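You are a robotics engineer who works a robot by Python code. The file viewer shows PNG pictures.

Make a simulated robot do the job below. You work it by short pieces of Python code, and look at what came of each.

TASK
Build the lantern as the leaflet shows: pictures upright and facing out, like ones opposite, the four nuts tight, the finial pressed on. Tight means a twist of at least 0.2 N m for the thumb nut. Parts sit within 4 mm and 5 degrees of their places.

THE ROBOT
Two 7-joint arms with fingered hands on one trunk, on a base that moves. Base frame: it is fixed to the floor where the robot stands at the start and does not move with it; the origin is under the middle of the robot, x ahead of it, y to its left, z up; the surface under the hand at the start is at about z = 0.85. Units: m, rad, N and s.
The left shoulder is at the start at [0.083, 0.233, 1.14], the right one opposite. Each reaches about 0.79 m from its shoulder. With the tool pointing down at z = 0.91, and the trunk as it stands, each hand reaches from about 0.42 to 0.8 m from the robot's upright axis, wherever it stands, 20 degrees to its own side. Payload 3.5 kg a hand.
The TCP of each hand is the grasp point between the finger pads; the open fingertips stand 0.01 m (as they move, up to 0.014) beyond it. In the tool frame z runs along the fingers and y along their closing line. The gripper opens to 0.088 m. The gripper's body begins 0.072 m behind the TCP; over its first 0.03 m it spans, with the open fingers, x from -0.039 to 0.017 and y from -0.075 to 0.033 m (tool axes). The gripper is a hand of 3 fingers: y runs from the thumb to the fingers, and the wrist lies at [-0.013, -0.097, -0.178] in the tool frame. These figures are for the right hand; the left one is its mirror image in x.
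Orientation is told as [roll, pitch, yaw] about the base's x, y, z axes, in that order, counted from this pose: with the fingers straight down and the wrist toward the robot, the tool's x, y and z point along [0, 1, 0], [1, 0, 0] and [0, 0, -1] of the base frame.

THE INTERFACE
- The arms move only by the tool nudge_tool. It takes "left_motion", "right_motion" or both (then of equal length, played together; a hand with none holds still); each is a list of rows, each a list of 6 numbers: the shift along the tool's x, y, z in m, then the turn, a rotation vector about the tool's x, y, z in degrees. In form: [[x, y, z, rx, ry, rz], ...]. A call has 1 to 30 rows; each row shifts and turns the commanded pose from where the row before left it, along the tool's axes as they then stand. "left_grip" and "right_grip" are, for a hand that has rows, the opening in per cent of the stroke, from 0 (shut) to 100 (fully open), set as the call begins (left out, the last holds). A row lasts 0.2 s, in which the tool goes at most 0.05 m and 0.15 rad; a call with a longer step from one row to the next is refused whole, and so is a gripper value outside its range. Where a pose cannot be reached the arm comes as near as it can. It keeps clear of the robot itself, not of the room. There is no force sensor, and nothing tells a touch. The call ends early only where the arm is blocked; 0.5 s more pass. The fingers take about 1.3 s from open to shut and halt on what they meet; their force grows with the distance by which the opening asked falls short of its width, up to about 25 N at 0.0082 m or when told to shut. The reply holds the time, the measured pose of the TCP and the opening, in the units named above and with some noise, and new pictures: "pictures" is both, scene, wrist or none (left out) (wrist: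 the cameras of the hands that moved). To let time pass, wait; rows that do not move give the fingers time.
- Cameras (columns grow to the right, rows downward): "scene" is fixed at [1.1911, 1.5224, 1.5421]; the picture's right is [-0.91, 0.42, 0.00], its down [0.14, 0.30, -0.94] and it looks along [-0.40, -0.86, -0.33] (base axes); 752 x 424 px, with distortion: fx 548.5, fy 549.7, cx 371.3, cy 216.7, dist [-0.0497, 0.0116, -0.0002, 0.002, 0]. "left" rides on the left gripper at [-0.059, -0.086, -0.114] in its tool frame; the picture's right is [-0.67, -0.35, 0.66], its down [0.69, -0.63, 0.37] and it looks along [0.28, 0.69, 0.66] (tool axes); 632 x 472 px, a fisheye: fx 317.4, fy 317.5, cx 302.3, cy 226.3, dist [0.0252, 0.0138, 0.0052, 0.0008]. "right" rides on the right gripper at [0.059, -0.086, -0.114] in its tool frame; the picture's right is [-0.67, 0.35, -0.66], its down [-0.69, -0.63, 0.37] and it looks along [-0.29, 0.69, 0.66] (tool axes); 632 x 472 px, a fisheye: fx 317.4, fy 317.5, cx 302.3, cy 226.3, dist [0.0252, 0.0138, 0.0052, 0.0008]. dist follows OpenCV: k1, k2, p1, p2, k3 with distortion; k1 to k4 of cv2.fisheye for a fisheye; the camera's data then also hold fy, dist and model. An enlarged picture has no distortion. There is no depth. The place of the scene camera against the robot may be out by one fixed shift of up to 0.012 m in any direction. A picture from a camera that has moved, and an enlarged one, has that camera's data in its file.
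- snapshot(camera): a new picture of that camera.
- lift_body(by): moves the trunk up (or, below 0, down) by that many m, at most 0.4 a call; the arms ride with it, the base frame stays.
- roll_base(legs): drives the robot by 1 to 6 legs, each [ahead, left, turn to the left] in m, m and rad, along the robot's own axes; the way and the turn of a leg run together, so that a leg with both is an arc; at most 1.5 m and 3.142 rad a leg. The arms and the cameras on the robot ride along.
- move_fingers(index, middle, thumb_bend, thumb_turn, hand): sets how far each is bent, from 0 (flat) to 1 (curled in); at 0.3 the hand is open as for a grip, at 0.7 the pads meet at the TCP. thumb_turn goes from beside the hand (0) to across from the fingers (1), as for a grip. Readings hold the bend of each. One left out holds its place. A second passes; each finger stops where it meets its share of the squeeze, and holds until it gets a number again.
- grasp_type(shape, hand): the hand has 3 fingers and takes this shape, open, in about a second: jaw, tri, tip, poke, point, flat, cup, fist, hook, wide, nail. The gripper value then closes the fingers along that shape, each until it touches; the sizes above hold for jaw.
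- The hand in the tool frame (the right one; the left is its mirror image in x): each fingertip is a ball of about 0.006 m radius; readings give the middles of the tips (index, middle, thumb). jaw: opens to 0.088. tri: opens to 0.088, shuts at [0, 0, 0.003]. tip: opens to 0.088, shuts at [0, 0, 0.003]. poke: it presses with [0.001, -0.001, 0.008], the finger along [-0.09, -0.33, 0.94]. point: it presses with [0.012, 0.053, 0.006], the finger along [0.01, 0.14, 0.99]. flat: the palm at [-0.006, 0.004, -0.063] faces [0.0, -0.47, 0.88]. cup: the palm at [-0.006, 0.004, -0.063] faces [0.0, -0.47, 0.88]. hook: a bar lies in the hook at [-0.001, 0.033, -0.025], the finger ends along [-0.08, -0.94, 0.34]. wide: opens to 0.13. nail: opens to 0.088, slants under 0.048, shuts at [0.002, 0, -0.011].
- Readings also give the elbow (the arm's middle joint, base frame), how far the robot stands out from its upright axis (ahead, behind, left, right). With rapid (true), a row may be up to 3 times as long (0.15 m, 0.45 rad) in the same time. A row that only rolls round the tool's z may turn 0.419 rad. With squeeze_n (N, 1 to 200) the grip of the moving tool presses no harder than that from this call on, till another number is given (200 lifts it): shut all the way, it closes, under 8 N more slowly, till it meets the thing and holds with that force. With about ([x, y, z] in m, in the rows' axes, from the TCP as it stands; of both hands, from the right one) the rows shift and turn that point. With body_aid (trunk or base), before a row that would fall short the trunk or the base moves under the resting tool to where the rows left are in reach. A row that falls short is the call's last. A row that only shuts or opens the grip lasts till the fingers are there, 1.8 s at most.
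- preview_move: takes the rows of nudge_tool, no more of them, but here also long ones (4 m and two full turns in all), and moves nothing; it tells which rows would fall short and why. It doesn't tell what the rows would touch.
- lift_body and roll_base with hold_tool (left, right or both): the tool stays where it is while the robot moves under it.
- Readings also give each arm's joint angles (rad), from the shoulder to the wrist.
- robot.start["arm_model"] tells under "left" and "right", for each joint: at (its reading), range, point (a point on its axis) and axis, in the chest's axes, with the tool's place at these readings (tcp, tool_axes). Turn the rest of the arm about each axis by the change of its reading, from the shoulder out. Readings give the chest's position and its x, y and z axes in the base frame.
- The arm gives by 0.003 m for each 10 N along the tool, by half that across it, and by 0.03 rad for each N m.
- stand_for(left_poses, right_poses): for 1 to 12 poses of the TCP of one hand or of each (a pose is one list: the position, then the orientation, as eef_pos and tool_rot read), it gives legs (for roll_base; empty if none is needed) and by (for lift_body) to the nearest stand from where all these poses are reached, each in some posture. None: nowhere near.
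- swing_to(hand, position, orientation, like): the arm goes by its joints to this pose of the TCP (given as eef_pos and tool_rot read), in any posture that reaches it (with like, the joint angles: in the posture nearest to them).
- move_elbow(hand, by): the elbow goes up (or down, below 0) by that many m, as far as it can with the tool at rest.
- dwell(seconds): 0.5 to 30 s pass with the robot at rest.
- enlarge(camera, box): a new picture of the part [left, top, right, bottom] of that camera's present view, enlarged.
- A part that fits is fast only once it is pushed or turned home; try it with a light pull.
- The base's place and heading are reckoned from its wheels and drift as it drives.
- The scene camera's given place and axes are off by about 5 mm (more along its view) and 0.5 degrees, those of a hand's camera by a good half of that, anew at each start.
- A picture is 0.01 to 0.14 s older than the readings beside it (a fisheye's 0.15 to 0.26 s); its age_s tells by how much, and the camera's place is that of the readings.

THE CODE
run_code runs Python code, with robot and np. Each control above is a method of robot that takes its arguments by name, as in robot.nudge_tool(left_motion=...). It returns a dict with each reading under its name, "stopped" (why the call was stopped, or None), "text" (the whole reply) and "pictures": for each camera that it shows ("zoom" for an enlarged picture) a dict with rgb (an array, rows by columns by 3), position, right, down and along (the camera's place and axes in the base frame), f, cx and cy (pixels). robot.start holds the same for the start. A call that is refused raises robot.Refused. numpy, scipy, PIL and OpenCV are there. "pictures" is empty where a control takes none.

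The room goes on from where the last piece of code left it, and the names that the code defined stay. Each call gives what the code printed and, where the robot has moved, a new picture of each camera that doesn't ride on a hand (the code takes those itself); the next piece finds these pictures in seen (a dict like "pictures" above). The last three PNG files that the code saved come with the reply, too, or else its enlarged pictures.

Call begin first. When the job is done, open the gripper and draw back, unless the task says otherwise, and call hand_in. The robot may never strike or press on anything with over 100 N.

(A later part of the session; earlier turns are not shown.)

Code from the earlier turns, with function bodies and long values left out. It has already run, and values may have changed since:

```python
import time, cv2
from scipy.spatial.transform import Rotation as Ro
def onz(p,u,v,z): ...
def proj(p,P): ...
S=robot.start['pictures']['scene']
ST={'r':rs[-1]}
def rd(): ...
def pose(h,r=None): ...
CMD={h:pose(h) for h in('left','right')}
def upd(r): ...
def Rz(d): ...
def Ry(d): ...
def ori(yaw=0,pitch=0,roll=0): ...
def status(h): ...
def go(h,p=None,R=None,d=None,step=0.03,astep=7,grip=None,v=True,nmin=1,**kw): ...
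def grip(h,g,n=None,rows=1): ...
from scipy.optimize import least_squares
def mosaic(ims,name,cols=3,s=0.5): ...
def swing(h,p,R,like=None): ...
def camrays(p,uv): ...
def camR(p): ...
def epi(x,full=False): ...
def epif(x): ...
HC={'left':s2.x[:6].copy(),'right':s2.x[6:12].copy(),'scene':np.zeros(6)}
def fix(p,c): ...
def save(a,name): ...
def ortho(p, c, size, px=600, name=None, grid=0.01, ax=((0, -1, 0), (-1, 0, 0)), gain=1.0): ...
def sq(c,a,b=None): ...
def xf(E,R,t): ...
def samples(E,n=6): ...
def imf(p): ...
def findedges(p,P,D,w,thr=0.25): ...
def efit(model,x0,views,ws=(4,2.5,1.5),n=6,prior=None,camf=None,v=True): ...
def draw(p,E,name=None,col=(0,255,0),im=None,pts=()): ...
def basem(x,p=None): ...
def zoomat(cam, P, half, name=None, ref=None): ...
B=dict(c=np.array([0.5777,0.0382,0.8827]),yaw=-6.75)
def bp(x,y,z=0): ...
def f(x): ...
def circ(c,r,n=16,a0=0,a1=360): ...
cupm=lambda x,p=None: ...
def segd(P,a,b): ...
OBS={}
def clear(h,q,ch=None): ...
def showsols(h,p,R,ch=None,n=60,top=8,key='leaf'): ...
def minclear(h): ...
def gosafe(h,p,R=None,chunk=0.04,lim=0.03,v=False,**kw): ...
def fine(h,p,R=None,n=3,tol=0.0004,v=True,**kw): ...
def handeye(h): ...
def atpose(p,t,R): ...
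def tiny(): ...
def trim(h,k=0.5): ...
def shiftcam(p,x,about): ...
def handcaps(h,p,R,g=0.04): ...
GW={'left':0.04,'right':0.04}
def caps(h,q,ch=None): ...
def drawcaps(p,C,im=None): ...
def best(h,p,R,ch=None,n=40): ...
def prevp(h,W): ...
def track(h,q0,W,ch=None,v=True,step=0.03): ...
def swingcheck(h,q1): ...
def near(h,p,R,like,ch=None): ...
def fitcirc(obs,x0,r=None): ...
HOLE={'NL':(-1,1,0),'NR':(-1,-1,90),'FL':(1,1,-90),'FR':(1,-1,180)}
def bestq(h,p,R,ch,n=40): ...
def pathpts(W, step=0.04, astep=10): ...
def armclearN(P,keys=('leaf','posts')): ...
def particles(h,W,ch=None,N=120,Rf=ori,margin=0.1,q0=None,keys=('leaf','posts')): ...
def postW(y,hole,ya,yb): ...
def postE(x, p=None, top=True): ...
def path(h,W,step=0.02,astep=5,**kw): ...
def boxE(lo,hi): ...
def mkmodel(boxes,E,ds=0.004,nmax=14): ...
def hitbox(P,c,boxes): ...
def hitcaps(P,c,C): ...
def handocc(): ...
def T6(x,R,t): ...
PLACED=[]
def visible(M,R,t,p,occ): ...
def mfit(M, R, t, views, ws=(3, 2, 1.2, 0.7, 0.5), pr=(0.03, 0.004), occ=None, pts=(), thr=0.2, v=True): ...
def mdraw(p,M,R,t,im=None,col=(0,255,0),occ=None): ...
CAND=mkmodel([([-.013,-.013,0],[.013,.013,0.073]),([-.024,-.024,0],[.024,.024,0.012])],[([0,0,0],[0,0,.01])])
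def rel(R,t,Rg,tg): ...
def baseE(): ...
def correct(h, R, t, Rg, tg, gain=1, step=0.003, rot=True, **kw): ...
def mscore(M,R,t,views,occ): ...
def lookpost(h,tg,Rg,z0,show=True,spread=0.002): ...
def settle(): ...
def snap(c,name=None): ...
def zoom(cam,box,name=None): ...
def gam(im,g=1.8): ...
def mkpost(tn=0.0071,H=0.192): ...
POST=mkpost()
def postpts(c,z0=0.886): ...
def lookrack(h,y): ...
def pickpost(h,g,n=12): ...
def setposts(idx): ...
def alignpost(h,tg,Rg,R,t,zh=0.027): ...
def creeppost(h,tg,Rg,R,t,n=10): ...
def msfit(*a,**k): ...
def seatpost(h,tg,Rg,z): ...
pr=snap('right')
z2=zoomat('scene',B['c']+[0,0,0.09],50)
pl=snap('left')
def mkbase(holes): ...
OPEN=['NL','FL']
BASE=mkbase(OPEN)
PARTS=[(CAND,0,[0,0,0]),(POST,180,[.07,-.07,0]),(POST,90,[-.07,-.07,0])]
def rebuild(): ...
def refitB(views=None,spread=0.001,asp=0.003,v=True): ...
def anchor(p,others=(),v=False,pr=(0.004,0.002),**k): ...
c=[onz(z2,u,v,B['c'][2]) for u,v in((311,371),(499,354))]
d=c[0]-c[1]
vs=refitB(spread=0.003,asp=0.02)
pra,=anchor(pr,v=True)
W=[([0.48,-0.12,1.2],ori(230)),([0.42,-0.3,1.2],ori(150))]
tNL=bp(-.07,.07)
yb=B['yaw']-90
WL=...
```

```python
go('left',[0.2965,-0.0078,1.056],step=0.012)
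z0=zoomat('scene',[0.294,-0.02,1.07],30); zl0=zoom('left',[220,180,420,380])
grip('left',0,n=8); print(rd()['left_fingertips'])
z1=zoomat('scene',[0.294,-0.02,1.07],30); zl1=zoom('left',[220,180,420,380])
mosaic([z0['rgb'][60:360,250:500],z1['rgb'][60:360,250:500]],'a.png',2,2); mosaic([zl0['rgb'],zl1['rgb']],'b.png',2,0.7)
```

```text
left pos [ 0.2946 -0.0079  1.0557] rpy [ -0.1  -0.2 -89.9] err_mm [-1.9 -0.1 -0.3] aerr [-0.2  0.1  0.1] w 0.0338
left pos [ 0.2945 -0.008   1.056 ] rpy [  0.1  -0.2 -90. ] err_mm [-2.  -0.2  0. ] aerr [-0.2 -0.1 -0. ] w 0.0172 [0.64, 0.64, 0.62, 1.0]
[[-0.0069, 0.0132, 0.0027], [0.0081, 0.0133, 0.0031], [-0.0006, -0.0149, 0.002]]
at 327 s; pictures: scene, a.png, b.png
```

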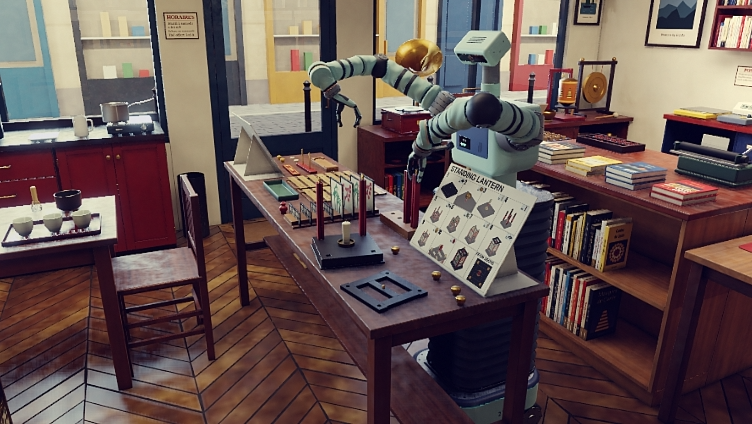

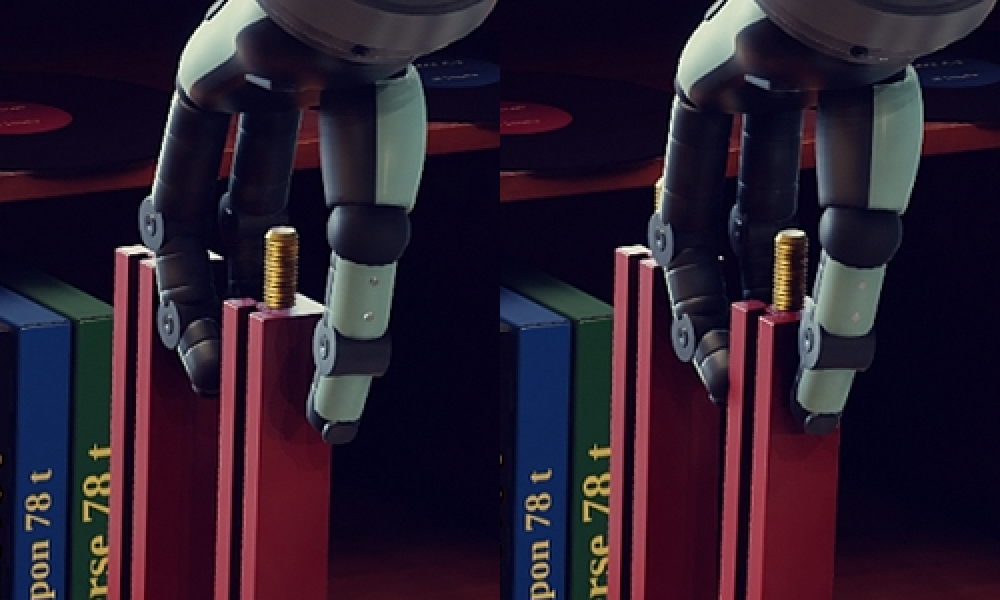

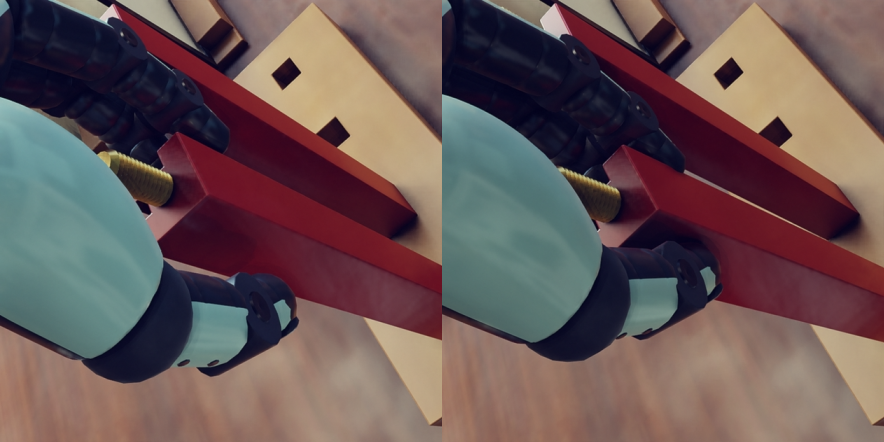

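```python
def lookpost(h,hole,z0,show=True,spread=0.002,R0_=None,t0_=None):
    z3=refitB(v=False)[0]; i,j,dy=HOLE[hole]; tg=bp(.07*i,.07*j); Rg=Rz(B['yaw']+dy)
    pr=snap(h); z1=zoomat(h,tg+[0,0,0.02],40,None,pr); z2=zoomat('scene',tg+[0,0,0.09],50)
    pra,z1a=anchor(pr,[z1])
    HE_=xf(sq([0,0,0],0.0075),Rz(B['yaw']),tg)
    M=dict(POST); k=M['P'][:,2]>-z0+0.003; M['P']=M['P'][k]; M['D']=M['D'][k]
    R,t=msfit(M,Rg if R0_ is None else R0_,tg+[0,0,z0] if t0_ is None else t0_,[z1a,z2,z3,pra],spread=spread)
    print('  shoulder',((t-tg)*1000).round(1),'rot',np.degrees(Ro.from_matrix(R@Rg.T).as_rotvec()).round(1),'tip',((t+R@[0,0,-0.023]-tg)*1000).round(1))
    if show:
        u=proj(z3,tg)[0]; im=cv2.resize(mdraw(z3,M,R,t,draw(z3,HE_,col=(0,255,255)))[max(0,int(u[1])-110):int(u[1])+30,max(0,int(u[0])-60):int(u[0])+60],None,fx=3,fy=3)
        save(np.hstack([mdraw(z1a,M,R,t,draw(z1a,HE_,col=(0,255,255)))[110:110+im.shape[0],100:],im]),'a.png')
    return R,t,Rg,tg
go('left',d=[0,0,0.05],step=0.005); GW['left']=0.02; setposts([2])
W=[([0.38,-0.005,1.125],ori(-90)),([0.45,0.07,1.125],ori(yb)),(tNL+[0,0,0.21],ori(yb))]
path('left',W); L=lookpost('left','NL',0.035,spread=0.003)
```

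```text
left pos [ 0.2956 -0.0062  1.1063] rpy [  0.1  -0.2 -89.9] err_mm [-0.9  1.6  0.3] aerr [-0.2 -0.1  0.1] w 0.0174
   [1.829, 0.956, -1.485, 1.99, 2.265, -0.894, -0.049] ('posts', ('f1', 0.083)) 0.0174
   [1.646, 1.0, -1.36, 1.667, 2.616, -1.281, -0.536] ('lant', ('f2', 0.065)) 0.0174
   [1.524, 0.939, -1.267, 1.323, 2.69, -1.529, -0.698] ('leaf', ('upper', 0.088)) 0.0156
left pos [0.5196 0.1309 1.0943] rpy [  -0.2   -0.3 -101.1] err_mm [ 0.6  2.6 -1.4] aerr [-0.3  0.3  0. ] w 0.0156
  shoulder [ 0.5 -1.6 36.2] rot [-1.8  0.3 -1.9] tip [ 0.3 -2.3 13.2]
at 335 s; pictures: scene, a.png
```

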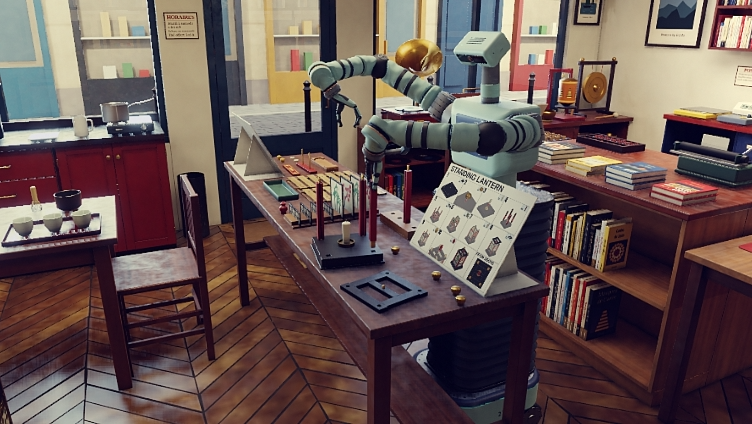

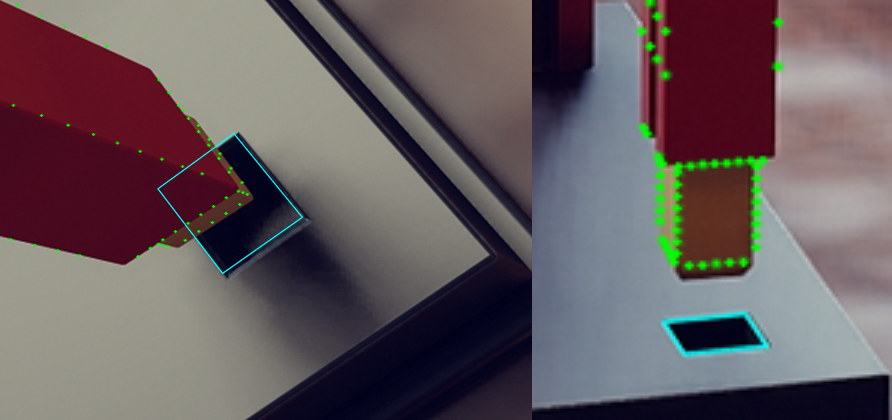

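```python
def creeppost(h,hole,L,n=12):
    R,t,Rg,tg=L
    correct(h,R,t,Rg,tg+[0,0,0.0265],v=False); L=lookpost(h,hole,0.0265)
    for i in range(n):
        R,t,Rg,tg=L; tip=t+R@[0,0,-0.023]-tg; z=t[2]-tg[2]; e=np.linalg.norm(tip[:2])
        if z<0.0205: return True,L
        dz=-0.0015 if e<0.0008 else (0 if z>0.0243 else 0.001)
        d=np.array([-tip[0],-tip[1],dz])*[0.8,0.8,1]
        if e<0.0008 or z<0.0228: d[:2]*=0.5
        if z<0.0228: d[2]=dz=-0.002
        go(h,d=d,nmin=2,v=False); print('step',(d*1000).round(1),'err',((pose(h)[0]-CMD[h][0])*1000).round(1))
        L=lookpost(h,hole,z+dz,spread=0.0012)
    return False,L
ok,L=creeppost('left','NL',L); print(ok)
```

```text
shoulder [-0.7 -0.4 26. ] rot [ 0.2 -0.4 -0.8] tip [-0.5 -0.4  3. ]
step [ 0.2  0.1 -1.5] err [-0.6 -0.2 -0.9]
  shoulder [-1.2 -1.1 24.6] rot [-0.  -0.4  1.9] tip [-1.  -1.1  1.6]
step [0.8 0.9 0. ] err [-0.6  0.5 -0.3]
  shoulder [ 0.1 -0.4 24.2] rot [ 0.1 -0.6  1. ] tip [ 0.3 -0.4  1.2]
step [-0.1  0.1 -1.5] err [-1.4  1.5 -1.2]
  shoulder [ 0.3  1.2 24. ] rot [ 0.1 -0.6  1. ] tip [0.5 1.2 1. ]
step [-0.4 -1.   1. ] err [ 0.3  1.3 -0.1]
  shoulder [ 0.5  0.5 24.2] rot [ 0.2 -0.5  1. ] tip [0.7 0.6 1.2]
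step [-0.5 -0.5  1. ] err [ 0.5  0.6 -1.6]
  shoulder [-3.1  2.4 24.9] rot [ 1.   0.5 -0.1] tip [-3.3  2.9  1.9]
step [ 2.6 -2.3  0. ] err [1.2 1.4 0.4]
  shoulder [-0.8 -0.5 25.2] rot [1.  0.5 0.2] tip [-1.  -0.1  2.2]
step [0.8 0.1 0. ] err [-1.5 -0.2 -1.1]
  shoulder [-0.6 -1.4 24.6] rot [1.1 0.5 0.1] tip [-0.9 -1.   1.6]
step [0.7 0.8 0. ] err [-0.6  1.3 -0.5]
  shoulder [ 0.2 -0.5 24.7] rot [ 1.1  0.5 -0. ] tip [-0.  -0.1  1.7]
step [ 0.   0.  -1.5] err [-0.1  2.  -0.2]
  shoulder [ 3.3  0.5 24.5] rot [ 0.9 -0.4  0.9] tip [3.4 0.9 1.5]
step [-2.7 -0.7  0. ] err [-0.2  1.9  0.6]
  shoulder [ 2.8  0.2 24.1] rot [ 1.3 -1.3  1.1] tip [3.3 0.8 1.1]
step [-2.7 -0.6  1. ] err [ 0.9  0.9 -0.5]
  shoulder [-2.7 -0.9 23.9] rot [ 1.2 -0.4  1.3] tip [-2.6 -0.4  0.9]
step [2.1 0.3 1. ] err [-0.   0.4 -1. ]
  shoulder [-0.6 -1.4 25.1] rot [ 0.9 -0.3  1.2] tip [-0.5 -1.   2.1]
False
at 350 s; pictures: scene, a.png
```

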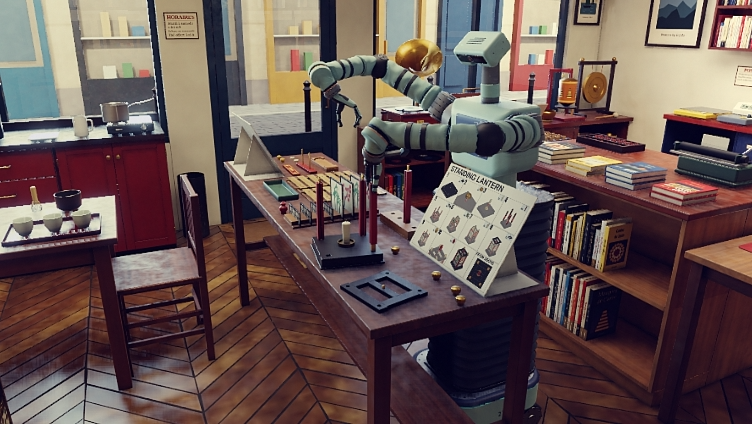

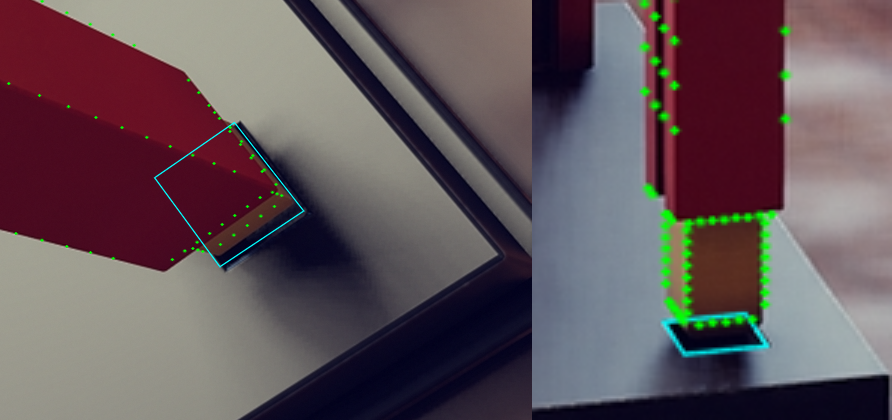

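```python
def peckpost(h,hole,L,n=8):
    R,t,Rg,tg=L; z=t[2]-tg[2]; tip=t+R@[0,0,-0.024]-tg
    go(h,d=[-tip[0],-tip[1],0.028-z],nmin=2,v=False)
    for i in range(n):
        go(h,d=[0,0,-0.006],step=0.0015,v=False); L=lookpost(h,hole,0.023,spread=0.0015)
        R,t,Rg,tg=L; tip=t+R@[0,0,-0.024]-tg; z=t[2]-tg[2]; print('peck',i,'err',((pose(h)[0]-CMD[h][0])*1000).round(1))
        if z<0.0232 and np.abs(tip[:2]).max()<0.0015:
            go(h,d=[0,0,-0.003],step=0.0015,v=False); L=lookpost(h,hole,0.0205,spread=0.0015); R,t,Rg,tg=L; tip=t+R@[0,0,-0.024]-tg
            if t[2]-tg[2]<0.0215: return True,L
            go(h,d=[0,0,0.003],v=False)
        go(h,d=[0,0,0.003],v=False); go(h,d=[-tip[0]*0.8,-tip[1]*0.8,0.003],nmin=2,v=False)
    return False,L
ok,L=peckpost('left','NL',L); print(ok)
```

```text
shoulder [-0.5 -0.5 22.4] rot [ 1.1 -0.4  1.1] tip [-0.3 -0.  -0.6]
peck 0 err [-0.3 -0.3 -0.9]
  shoulder [-0.2 -0.3 19.4] rot [ 1.  -0.1  1.2] tip [-0.2  0.1 -3.6]
True
at 354 s; pictures: scene, a.png
```

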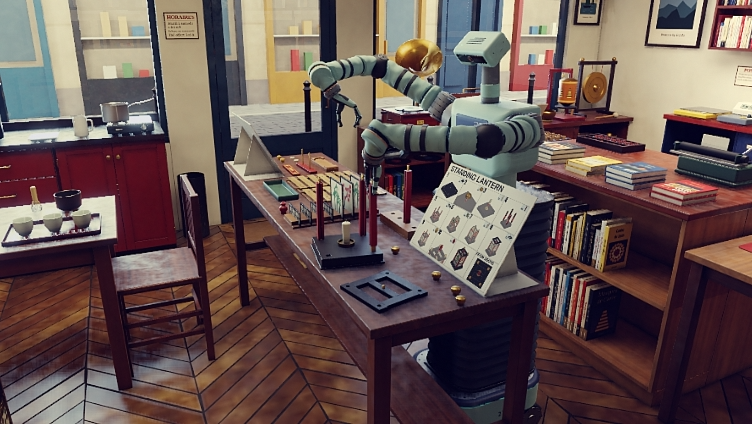

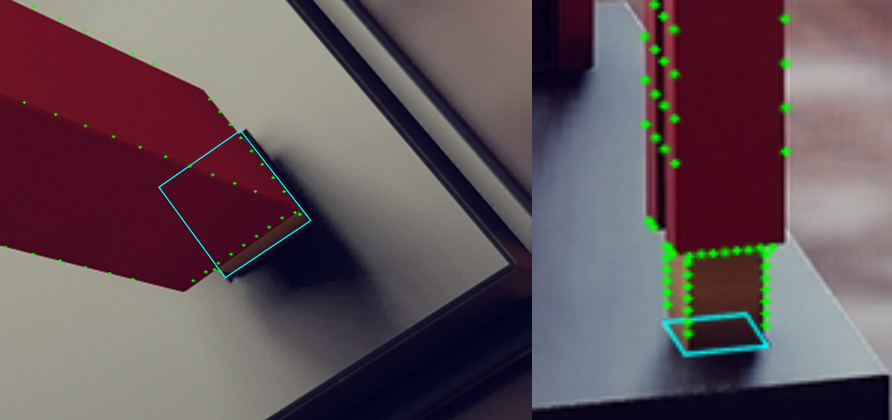

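```python
def seatpost(h,hole,L,slide=0):
    R,t,Rg,tg=L; z=t[2]-tg[2]; top=t+R@[0,0,0.17]-tg
    go(h,d=[-top[0]*0.8,-top[1]*0.8,-0.004],nmin=3,v=False)
    go(h,d=[0,0,-(z-0.004-0.003)],step=0.0015); e=pose(h)[0][2]-CMD[h][0][2]
    if e>0.005: print('stuck?'); return False
    go(h,d=[0,0,-0.007],step=0.0015); R,t,Rg,tg=lookpost(h,hole,0.0)
    return t[2]-tg[2]<0.0015
def release(h,steps,slide=0.0):
    for g in steps:
        go(h,d=[0,0,-slide],grip=g,nmin=3,v=False); print('  open',g,rd()[h+'_grip_width'],(np.array(rd()[h+'_fingertips'])[:,1]*1000).round(1))
    refitB()
if seatpost('left','NL',L):
    go('left',d=[0,0,0.003],v=False); release('left',[20,26,32,42]); GW['left']=0.04
    go('left',d=[0,0,0.08],step=0.015); PARTS.append((POST,0,[-.07,.07,0])); OPEN=['FL']; BASE=mkbase(OPEN); refitB()
```

```text
left pos [0.519  0.1275 1.0615] rpy [  0.1   1.7 -99.7] err_mm [-0.3  1.9 -1.4] aerr [-0.2 -0.1 -0.5] w 0.0162
left pos [0.5191 0.1256 1.0574] rpy [  0.1   1.5 -99.7] err_mm [-0.2 -0.   1.5] aerr [-0.3 -0.1 -0.5] w 0.0176
  shoulder [-0.2 -0.1  0.2] rot [-0.2 -0.2  1.5] tip [ -0.1  -0.1 -22.8]
  open 20 0.0185 [ 14.   14.3 -16.2]
  open 26 0.0206 [ 17.   16.8 -18.2]
  open 32 0.0259 [ 19.9  20.  -21. ]
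  open 42 0.0336 [ 25.1  23.7 -24.9]
base moved [-0.  0. -0.] -0.02 -> [0.5738 0.0462 0.8857] -11.34
left pos [0.5195 0.1273 1.1387] rpy [  0.1   1.7 -99.7] err_mm [ 0.2  1.7 -0.2] aerr [-0.2 -0.1 -0.5] w 0.0336
base moved [ 0.  -0.1  0. ] 0.03 -> [0.5739 0.0461 0.8857] -11.31
at 366 s; pictures: scene, a.png
```

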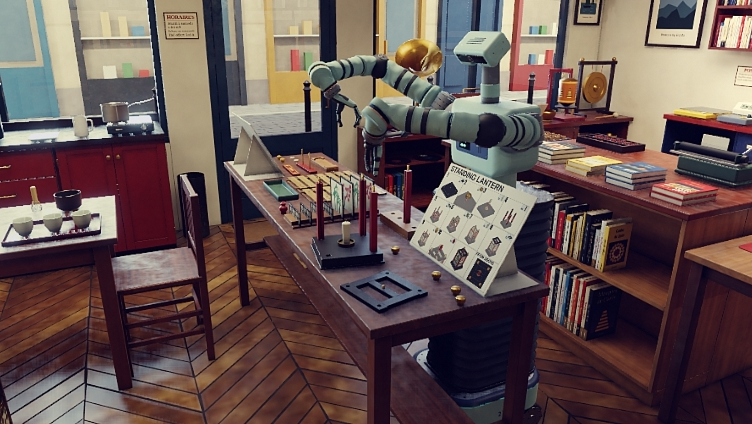

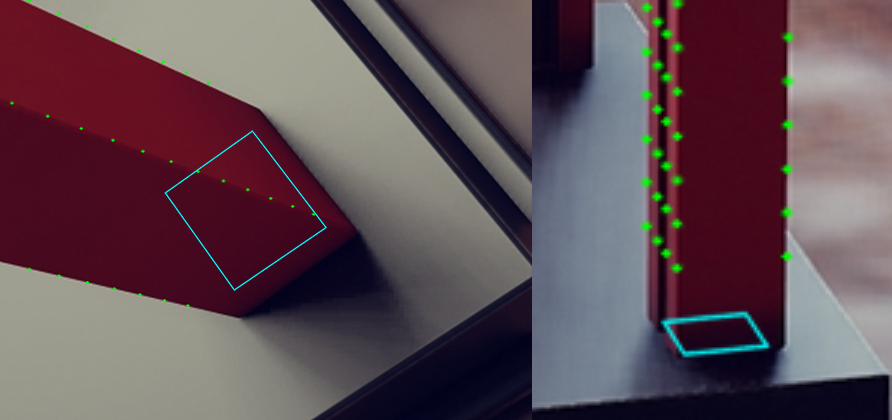

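```python
go('left',[0.46,0.15,1.22],ori(-70))
tFL=bp(.07,.07); yb=B['yaw']; print(tFL)
Wp=[([0.42,0.1,1.22],60),([0.294,-0.064,1.14],90),([0.294,-0.064,1.056],90),([0.294,-0.064,1.11],90),([0.40,-0.04,1.13],80),([0.43,0.06,1.14],40),([0.46,0.22,1.14],yb),([0.6,0.2,1.13],yb),(tFL+[0,0,0.22],yb),(tFL+[0,0,0.17],yb)]
H,pts=particles('left',Wp,N=100)
print(pts if H is None else np.c_[H,[p[1] for p in pts]][::3].round(2))
Wp2=Wp[:4]+[([0.36,-0.064,1.2],90),([0.42,0.0,1.32],60),([0.55,0.08,1.32],yb),(tFL+[0,0,0.42],yb),(tFL+[0,0,0.17],yb)]
H2,pts2=particles('left',Wp2,N=100); print(pts2 if H2 is None else 'over the top ok'); tiny()
```

```text
left pos [0.4603 0.1523 1.2173] rpy [  0.1  -0.3 -70.2] err_mm [ 0.3  2.3 -2.7] aerr [-0.3 -0.2 -0.2] w 0.0336
[0.6563 0.101  0.8857]
[[  2.1    0.79  -1.47   1.82  -2.5    2.59  -1.79  60.  ]
 [  2.15   0.49  -1.49   1.73  -2.28   2.62  -1.32  75.  ]
 [  2.07   0.16  -1.39   1.52  -2.26   2.76  -1.    90.  ]
 [  1.87   0.08  -1.44   1.55  -2.34   2.63  -0.83  90.  ]
 [  2.13   0.18  -1.57   1.49  -2.03   2.45  -0.95  86.67]
 [  2.04   0.34  -1.53   1.52  -2.41   2.53  -1.43  70.  ]
 [  1.92   0.7   -1.45   1.92  -2.57   2.3   -1.72  40.  ]
 [  1.78   1.09  -1.39   2.17  -2.51   1.87  -2.01  14.35]
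 [  1.73   1.47  -1.46   2.17  -2.15   1.24  -2.48 -11.31]
 [  1.7    1.19  -1.47   1.72  -2.08   1.18  -2.66 -11.31]
 [  1.64   0.83  -1.37   1.3   -2.15   1.22  -2.76 -11.31]
 [  1.58   0.67  -1.41   1.15  -2.18   1.12  -2.7  -11.31]]
(28, 37, np.float64(-11.306671243803157))
at 367 s; pictures: scene, t.png
```

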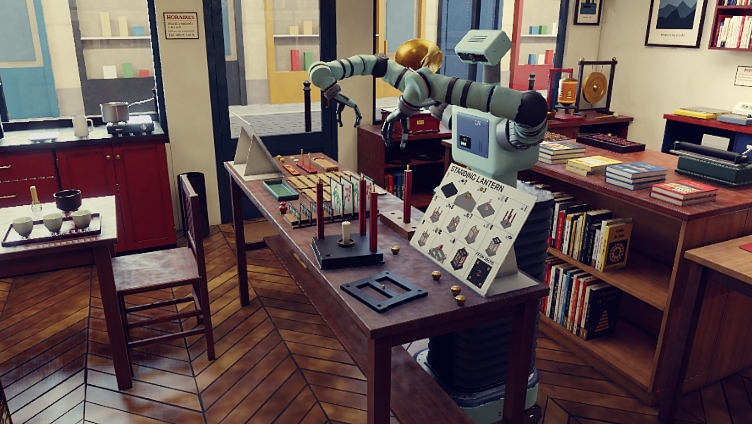

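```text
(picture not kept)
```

```python
go('left',[0.46,0.2,1.28],ori(-40))
q1=near('left',[0.42,0.16,1.27],ori(45),H[0])
if swingcheck('left',q1)>0.05:
    swing('left',[0.42,0.16,1.27],ori(45),like=q1)
    W=[([0.36,0.02,1.2],ori(75)),([0.294,-0.064,1.14],ori(90)),([0.294,-0.064,1.11],ori(90))]
    Wc=[(p,ori(y)) for p,y in Wp[2:]]
    print(prevp('left',W+Wc)); track('left',rd()['left_joint angles'],W+Wc)
tiny()
```

```text
left pos [0.4615 0.2038 1.2767] rpy [ -0.1  -0.2 -39.8] err_mm [ 1.5  3.8 -3.3] aerr [-0.2 -0.1  0.2] w 0.0336
near [ 2.15  1.06 -1.43  1.94 -2.45  2.44 -2.07] 0.0 [0.25 0.37 1.43]
swing (0.117, 'chest', 'upper') tcp box [ 0.35 -0.03  1.25] [0.56 0.2  1.49]
left pos [0.4201 0.1601 1.2707] rpy [ 0.2 -0.1 44.7] err_mm [0.1 0.1 0.7] aerr [ 0.2  0.1 -0.3] w 0.034 [2.208, 1.08, -1.482, 1.963, -2.377, 2.381, -2.028] [0.2434, 0.3725, 1.4357]
20 rows: every row is in reach | left 
True
    [ 2.17  0.5  -1.46  1.71 -2.37  2.74 -1.45] elb [0.3  0.21 1.41] err 0.0 lim 0.12 (0.073, 'chest', 'upper')
    [ 2.06  0.15 -1.37  1.53 -2.34  2.83 -1.05] elb [0.31 0.12 1.35] err 0.0 lim 0.03 (0.046, 'chest', 'upper')
    [ 1.97  0.12 -1.37  1.54 -2.39  2.8  -0.99] elb [0.32 0.12 1.33] err 0.0 lim 0.03 (0.023, 'posts', 'thumb')
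    [ 1.83  0.07 -1.4   1.55 -2.47  2.75 -0.91] elb [0.33 0.12 1.28] err 0.0 lim 0.03 (0.008, 'posts', 'f2')
    [ 1.97  0.12 -1.37  1.54 -2.39  2.81 -0.99] elb [0.32 0.12 1.33] err 0.0 lim 0.03 (0.008, 'posts', 'f2')
    [ 2.06  0.23 -1.54  1.36 -2.38  2.62 -1.37] elb [0.32 0.14 1.36] err 0.0 lim 0.03 (0.008, 'posts', 'f2')
    [ 1.97  0.7  -1.49  1.93 -2.49  2.23 -1.66] elb [0.32 0.29 1.37] err 0.0 lim 0.03 (0.008, 'posts', 'f2')
    [ 1.61  1.46 -1.3   2.17 -2.19  1.32 -2.52] elb [0.2  0.48 1.33] err 0.0 lim 0.03 (0.008, 'posts', 'f2')
    [ 1.62  1.09 -1.35  1.55 -2.12  1.24 -2.77] elb [0.29 0.41 1.3 ] err 0.0 lim 0.03 (0.008, 'posts', 'f2')
    [ 1.66  0.7  -1.38  1.15 -2.15  1.22 -2.78] elb [0.34 0.31 1.29] err 0.0 lim 0.03 (0.008, 'posts', 'f2')
    [ 1.58  0.68 -1.39  1.16 -2.2   1.14 -2.7 ] elb [0.34 0.31 1.26] err 0.0 lim 0.03 (0.008, 'posts', 'f2')
at 373 s; pictures: scene, t.png
```

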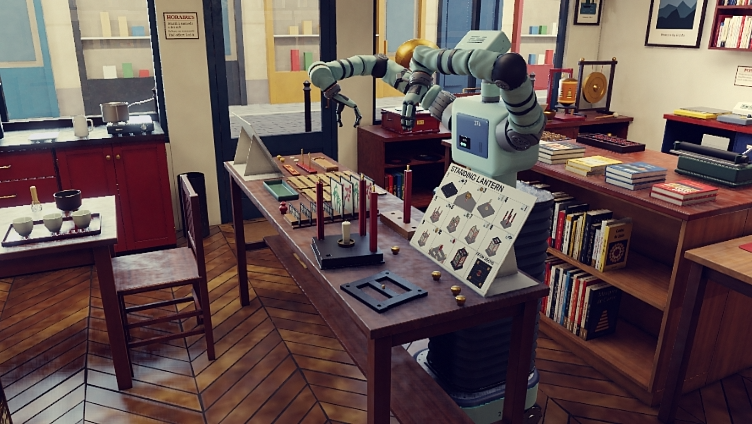

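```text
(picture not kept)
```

```python
grip('left',42)
path('left',W,step=0.03,astep=7); g3=lookrack('left',-0.064)
```

```text
left pos [0.4206 0.16   1.2704] rpy [ 0.2  0.1 44.7] err_mm [0.6 0.  0.4] aerr [ 0.1  0.2 -0.3] w 0.034 [0.52, 0.54, 0.54, 1.0]
   [2.251, 0.52, -1.548, 1.735, -2.138, 2.539, -1.306] ('chest', ('upper', 0.07)) 0.034
   [2.187, 0.182, -1.492, 1.555, -1.955, 2.503, -0.831] ('chest', ('upper', 0.041)) 0.034
   [2.119, 0.154, -1.501, 1.573, -1.976, 2.456, -0.757] ('posts', ('thumb', 0.022)) 0.034
left pos [ 0.2946 -0.0648  1.111 ] rpy [ 0.1 -0.2 89.8] err_mm [ 0.6 -0.8  1. ] aerr [ 0.2  0.1 -0.2] w 0.034
grasp pt [ 0.2951 -0.0618  1.0504] [-0.5 -0.2 -0.5]
at 379 s; pictures: scene, a.png
```

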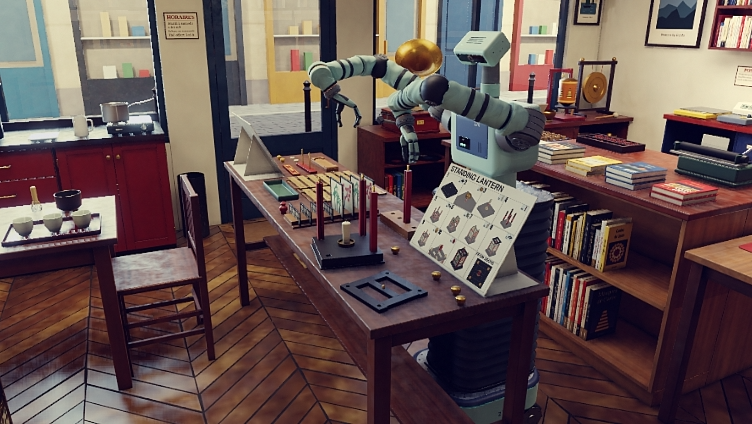

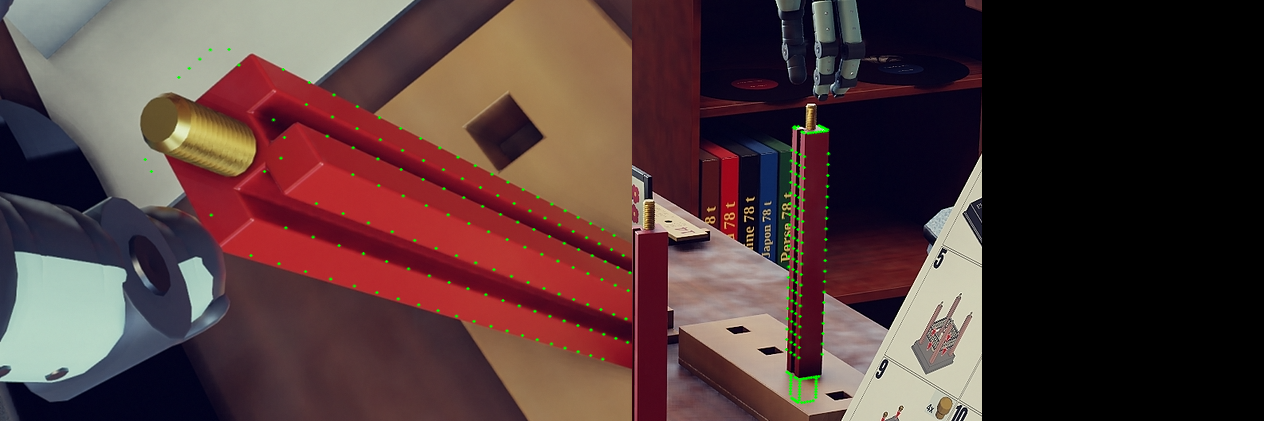

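```python
go('left',[0.2945,-0.0625,1.055],step=0.012); grip('left',0,n=6); print(rd()['left_fingertips'])
go('left',d=[0,0,0.055],step=0.005); GW['left']=0.02; print(rd()['left_fingertips']); setposts([])
z=zoomat('scene',[0.294,-0.064,1.0],45,'b.png')
if rd()['left_grip_width']>0.01:
    path('left',[(p,ori(y)) for p,y in Wp[4:8]]+[(tFL+[0,0,0.21],ori(yb))]); L=lookpost('left','FL',0.035,spread=0.003)
```

```text
left pos [ 0.2952 -0.0628  1.0549] rpy [ 0.1 -0.3 89.8] err_mm [ 0.7 -0.3 -0.1] aerr [ 0.3  0.1 -0.2] w 0.034
left pos [ 0.295  -0.0628  1.055 ] rpy [ 0.1 -0.2 89.8] err_mm [ 0.5 -0.3  0. ] aerr [ 0.2  0.1 -0.2] w 0.0123 [0.64, 0.64, 0.65, 1.0]
[[-0.0074, 0.0113, 0.0036], [0.0074, 0.013, 0.0029], [-0.001, -0.0108, 0.0026]]
left pos [ 0.2948 -0.063   1.1096] rpy [ 0.1 -0.2 89.8] err_mm [ 0.3 -0.5 -0.4] aerr [ 0.2  0.1 -0.2] w 0.0123
[[-0.0069, 0.0125, 0.004], [0.0074, 0.013, 0.0029], [0.001, -0.0103, 0.0026]]
   [2.199, 0.244, -1.7, 1.398, -2.011, 2.335, -1.189] ('chest', ('upper', 0.047)) 0.0123
   [2.162, 0.719, -1.703, 1.955, -2.206, 1.937, -1.482] ('chest', ('upper', 0.09)) 0.0124
   [1.957, 1.485, -1.73, 2.185, -2.094, 1.127, -2.41] ('lant', ('f1', 0.093)) 0.0124
   [1.838, 1.107, -1.684, 1.557, -1.913, 1.026, -2.676] ('lant', ('thumb', 0.091)) 0.0128
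   [1.794, 0.724, -1.67, 1.185, -1.911, 1.016, -2.656] ('lant', ('thumb2', 0.101)) 0.0128
left pos [0.6552 0.1026 1.0944] rpy [  0.1   0.  -11.1] err_mm [-1.1  1.6 -1.3] aerr [ 0.1 -0.   0.2] w 0.0128
  shoulder [-5.2  2.6 37.6] rot [ 0.6  0.1 -3.8] tip [-5.2  2.8 14.6]
at 397 s; pictures: scene, b.png, a.png
```

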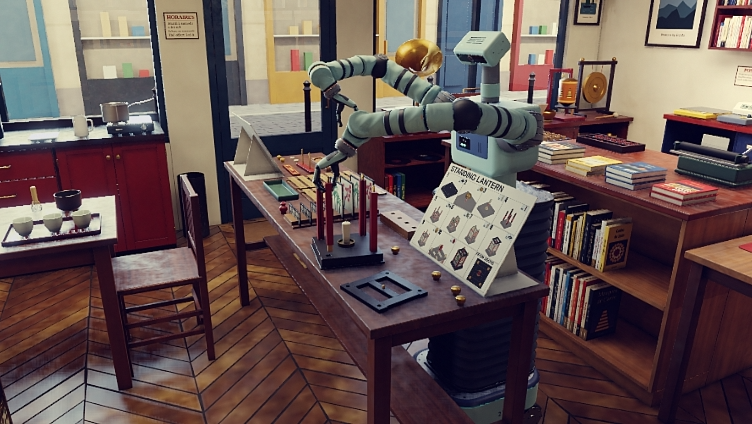

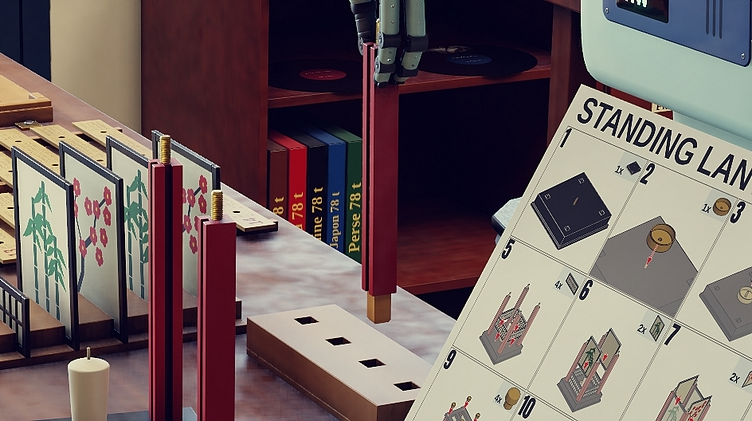

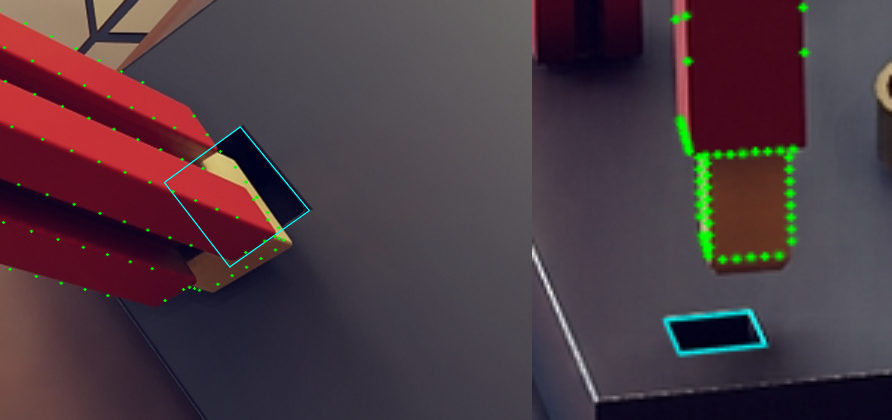

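```python
def straighten(h,hole,L,n=3):
    for i in range(n):
        R,t,Rg,tg=L; correct(h,R,t,Rg,tg+[0,0,0.029],v=False); L=lookpost(h,hole,0.029); R,t,Rg,tg=L
        e=np.degrees(Ro.from_matrix(R@Rg.T).as_rotvec())
        if np.abs(e[:2]).max()<0.8 and abs(e[2])<1.5: break
    return L
L=straighten('left','FL',L); ok,L=peckpost('left','FL',L); print(ok)
```

```text
shoulder [ 5.5 -0.8 28.9] rot [-0.3 -1.5  1.1] tip [ 6.1 -0.9  5.9]
  shoulder [ 0.6 -0.6 28.5] rot [-0.2  0.   0.1] tip [ 0.6 -0.6  5.5]
  shoulder [-6.   2.  24.7] rot [0.8 1.9 0.1] tip [-6.8  2.3  1.7]
peck 0 err [-0.   0.6  0.4]
  shoulder [-1.1  0.7 24.6] rot [ 0.8  2.  -0.3] tip [-1.9  1.1  1.6]
peck 1 err [0.5 1.  0.3]
  shoulder [ 0.  -0.3 23.8] rot [ 0.8  2.1 -0.2] tip [-0.8  0.   0.8]
peck 2 err [-0.5  1.6 -1.1]
  shoulder [ 1.7  0.4 23.6] rot [1.  1.6 1.2] tip [1.  0.8 0.6]
peck 3 err [-0.8  0.9 -1.4]
  shoulder [ 3.8  2.  24.9] rot [1.6 0.8 0. ] tip [3.5 2.7 1.9]
peck 4 err [ 0.5  0.4 -0.7]
  shoulder [-4. -4. 25.] rot [ 0.4  2.3 -1.1] tip [-4.9 -3.9  2. ]
peck 5 err [-1.2  0.6  0.3]
  shoulder [ 3.6  2.4 24.7] rot [2.  0.9 0.4] tip [3.2 3.2 1.7]
peck 6 err [-0.2  0.6  0.9]
  shoulder [ 0.7  2.  24.8] rot [ 1.9  1.3 -1.8] tip [0.2 2.8 1.8]
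peck 7 err [-0.7  1.3 -0.4]
False
at 424 s; pictures: scene, a.png
```

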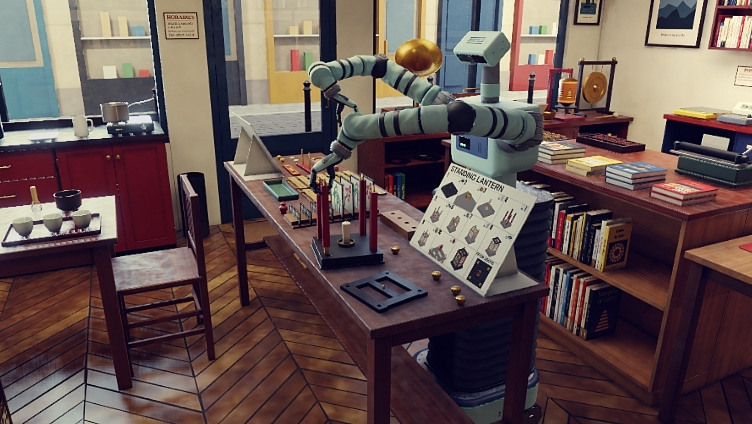

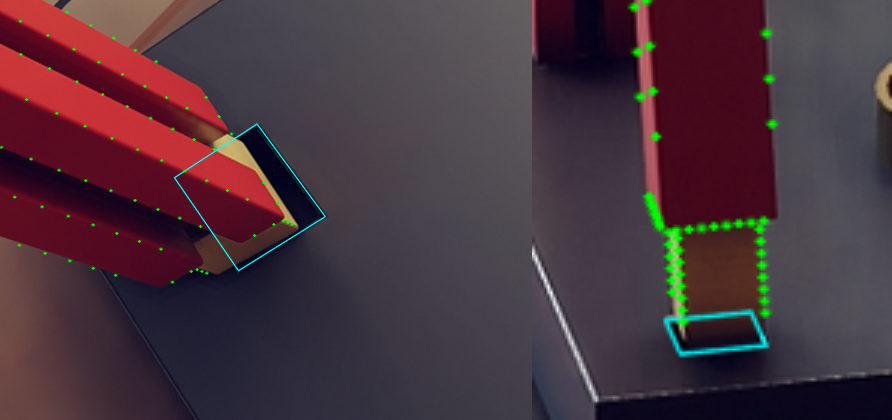

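```python
print(rd()['left_fingertips'],status('left'))
for k in range(2):
    ST['still']=None; L=lookpost('left','FL',0.028,spread=0.003)
grip('left',0,n=10); print(rd()['left_fingertips'])
for k in range(3):
    ST['still']=None; L=lookpost('left','FL',0.028,spread=0.003)
z=zoomat('scene',tFL+[0,0,0.17],25); zl=zoom('left',[240,200,400,360]); mosaic([z['rgb'][:,200:560],zl['rgb'][100:521]],'b.png',2,1)
```

```text
[[-0.0068, 0.0109, 0.0029], [0.007, 0.0117, 0.0023], [-0.0002, -0.0123, 0.0027]] left pos [0.6648 0.0946 1.0874] rpy [-0.4  1.4 -8.6] err_mm [-0.3  0.7  0.7] aerr [0.1 0.  0. ] w 0.0111
  shoulder [ 3.4 -7.2 29.3] rot [-0.2  0.3 -0.7] tip [ 3.2 -7.3  6.3]
  shoulder [ 3.4 -7.4 29.1] rot [-0.1  0.1 -1. ] tip [ 3.4 -7.4  6.1]
left pos [0.6648 0.0947 1.0873] rpy [-0.4  1.4 -8.6] err_mm [-0.3  0.8  0.6] aerr [0.1 0.  0. ] w 0.0113 [0.66, 0.65, 0.66, 1.0]
[[-0.0068, 0.0109, 0.0029], [0.0079, 0.0122, 0.0025], [-0.0002, -0.0123, 0.0027]]
  shoulder [ 1.7 -5.9 29.2] rot [0.4 0.8 0.3] tip [ 1.4 -5.7  6.2]
  shoulder [ 1.7 -5.9 29.3] rot [0.5 0.8 0.3] tip [ 1.4 -5.7  6.4]
  shoulder [ 1.7 -6.  29.2] rot [0.4 0.8 0.3] tip [ 1.4 -5.9  6.2]
at 428 s; pictures: scene, a.png, b.png
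```

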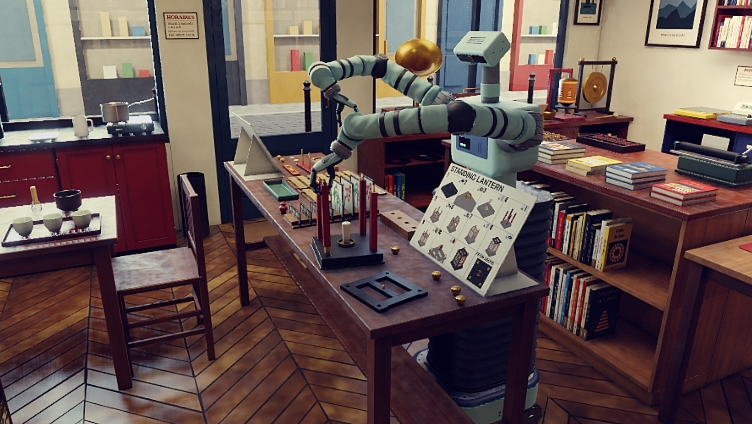

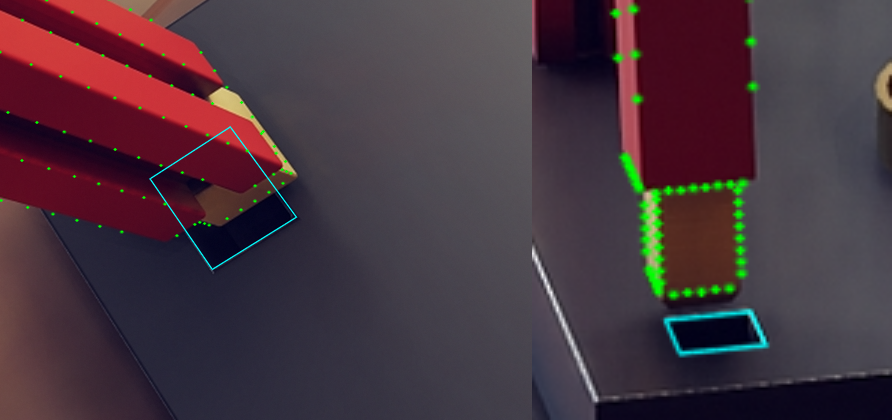

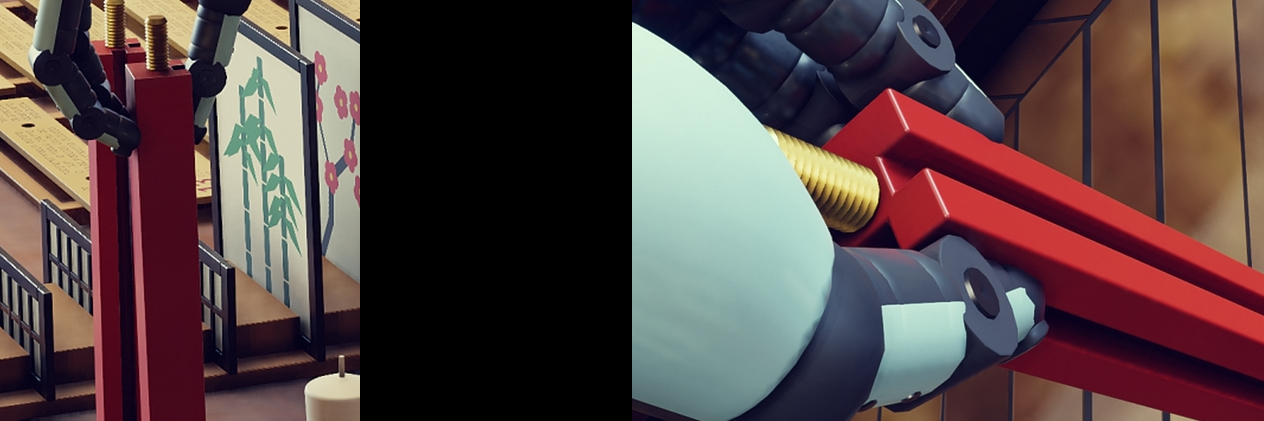

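```python
print(rd()['t'], status('left'))
L=lookpost('left','FL',0.029,spread=0.003)
for i in range(4):
    R,t,Rg,tg=L; tip=t+R@[0,0,-0.024]-tg; z=t[2]-tg[2]
    if np.linalg.norm(tip[:2])<0.0006 and z<0.0275: break
    go('left',d=[-tip[0],-tip[1],min(0,0.0265-z)],step=0.0015,nmin=2,v=False); L=lookpost('left','FL',0.027,spread=0.002)
```

```text
427.5 left pos [0.6648 0.0947 1.0873] rpy [-0.4  1.4 -8.6] err_mm [-0.3  0.8  0.6] aerr [0.1 0.  0. ] w 0.0107
  shoulder [ 1.7 -6.  29.2] rot [0.4 0.8 0.2] tip [ 1.4 -5.8  6.3]
  shoulder [ 0.8 -0.6 26. ] rot [0.3 0.7 0.4] tip [ 0.5 -0.4  3. ]
  shoulder [ 0.7 -0.3 26.5] rot [0.3 0.8 0.1] tip [ 0.4 -0.1  3.5]
at 430 s; pictures: scene, a.png
```

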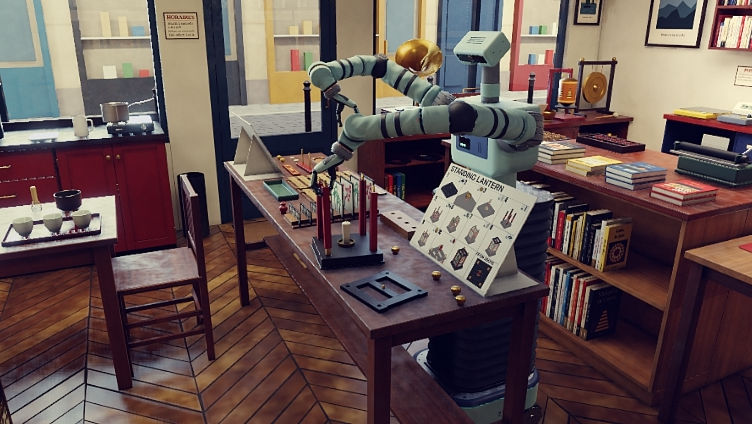

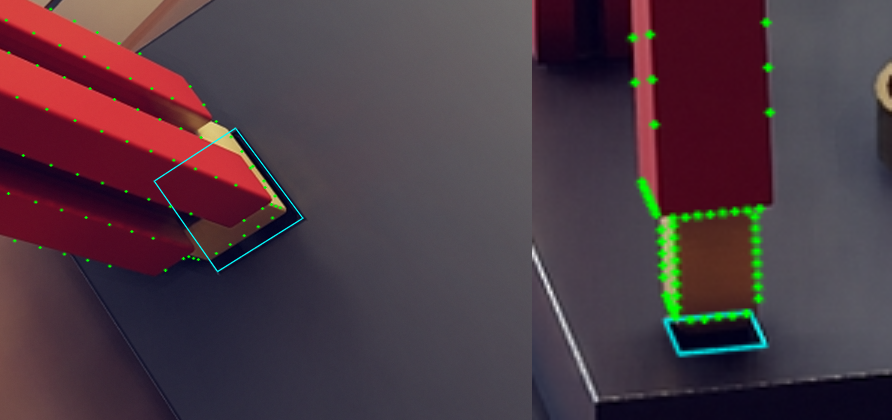

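```python
go('left',d=[0,0,-0.006],step=0.001); L=lookpost('left','FL',0.022,spread=0.002)
```

```text
left pos [0.6624 0.0998 1.0806] rpy [-0.3  1.4 -8.7] err_mm [-0.8 -0.3  2.6] aerr [ 0.2  0.1 -0.1] w 0.012
  shoulder [-3.6  0.5 24.6] rot [0.8 1.9 0.1] tip [-4.3  0.8  1.7]
at 432 s; pictures: scene, a.png
```

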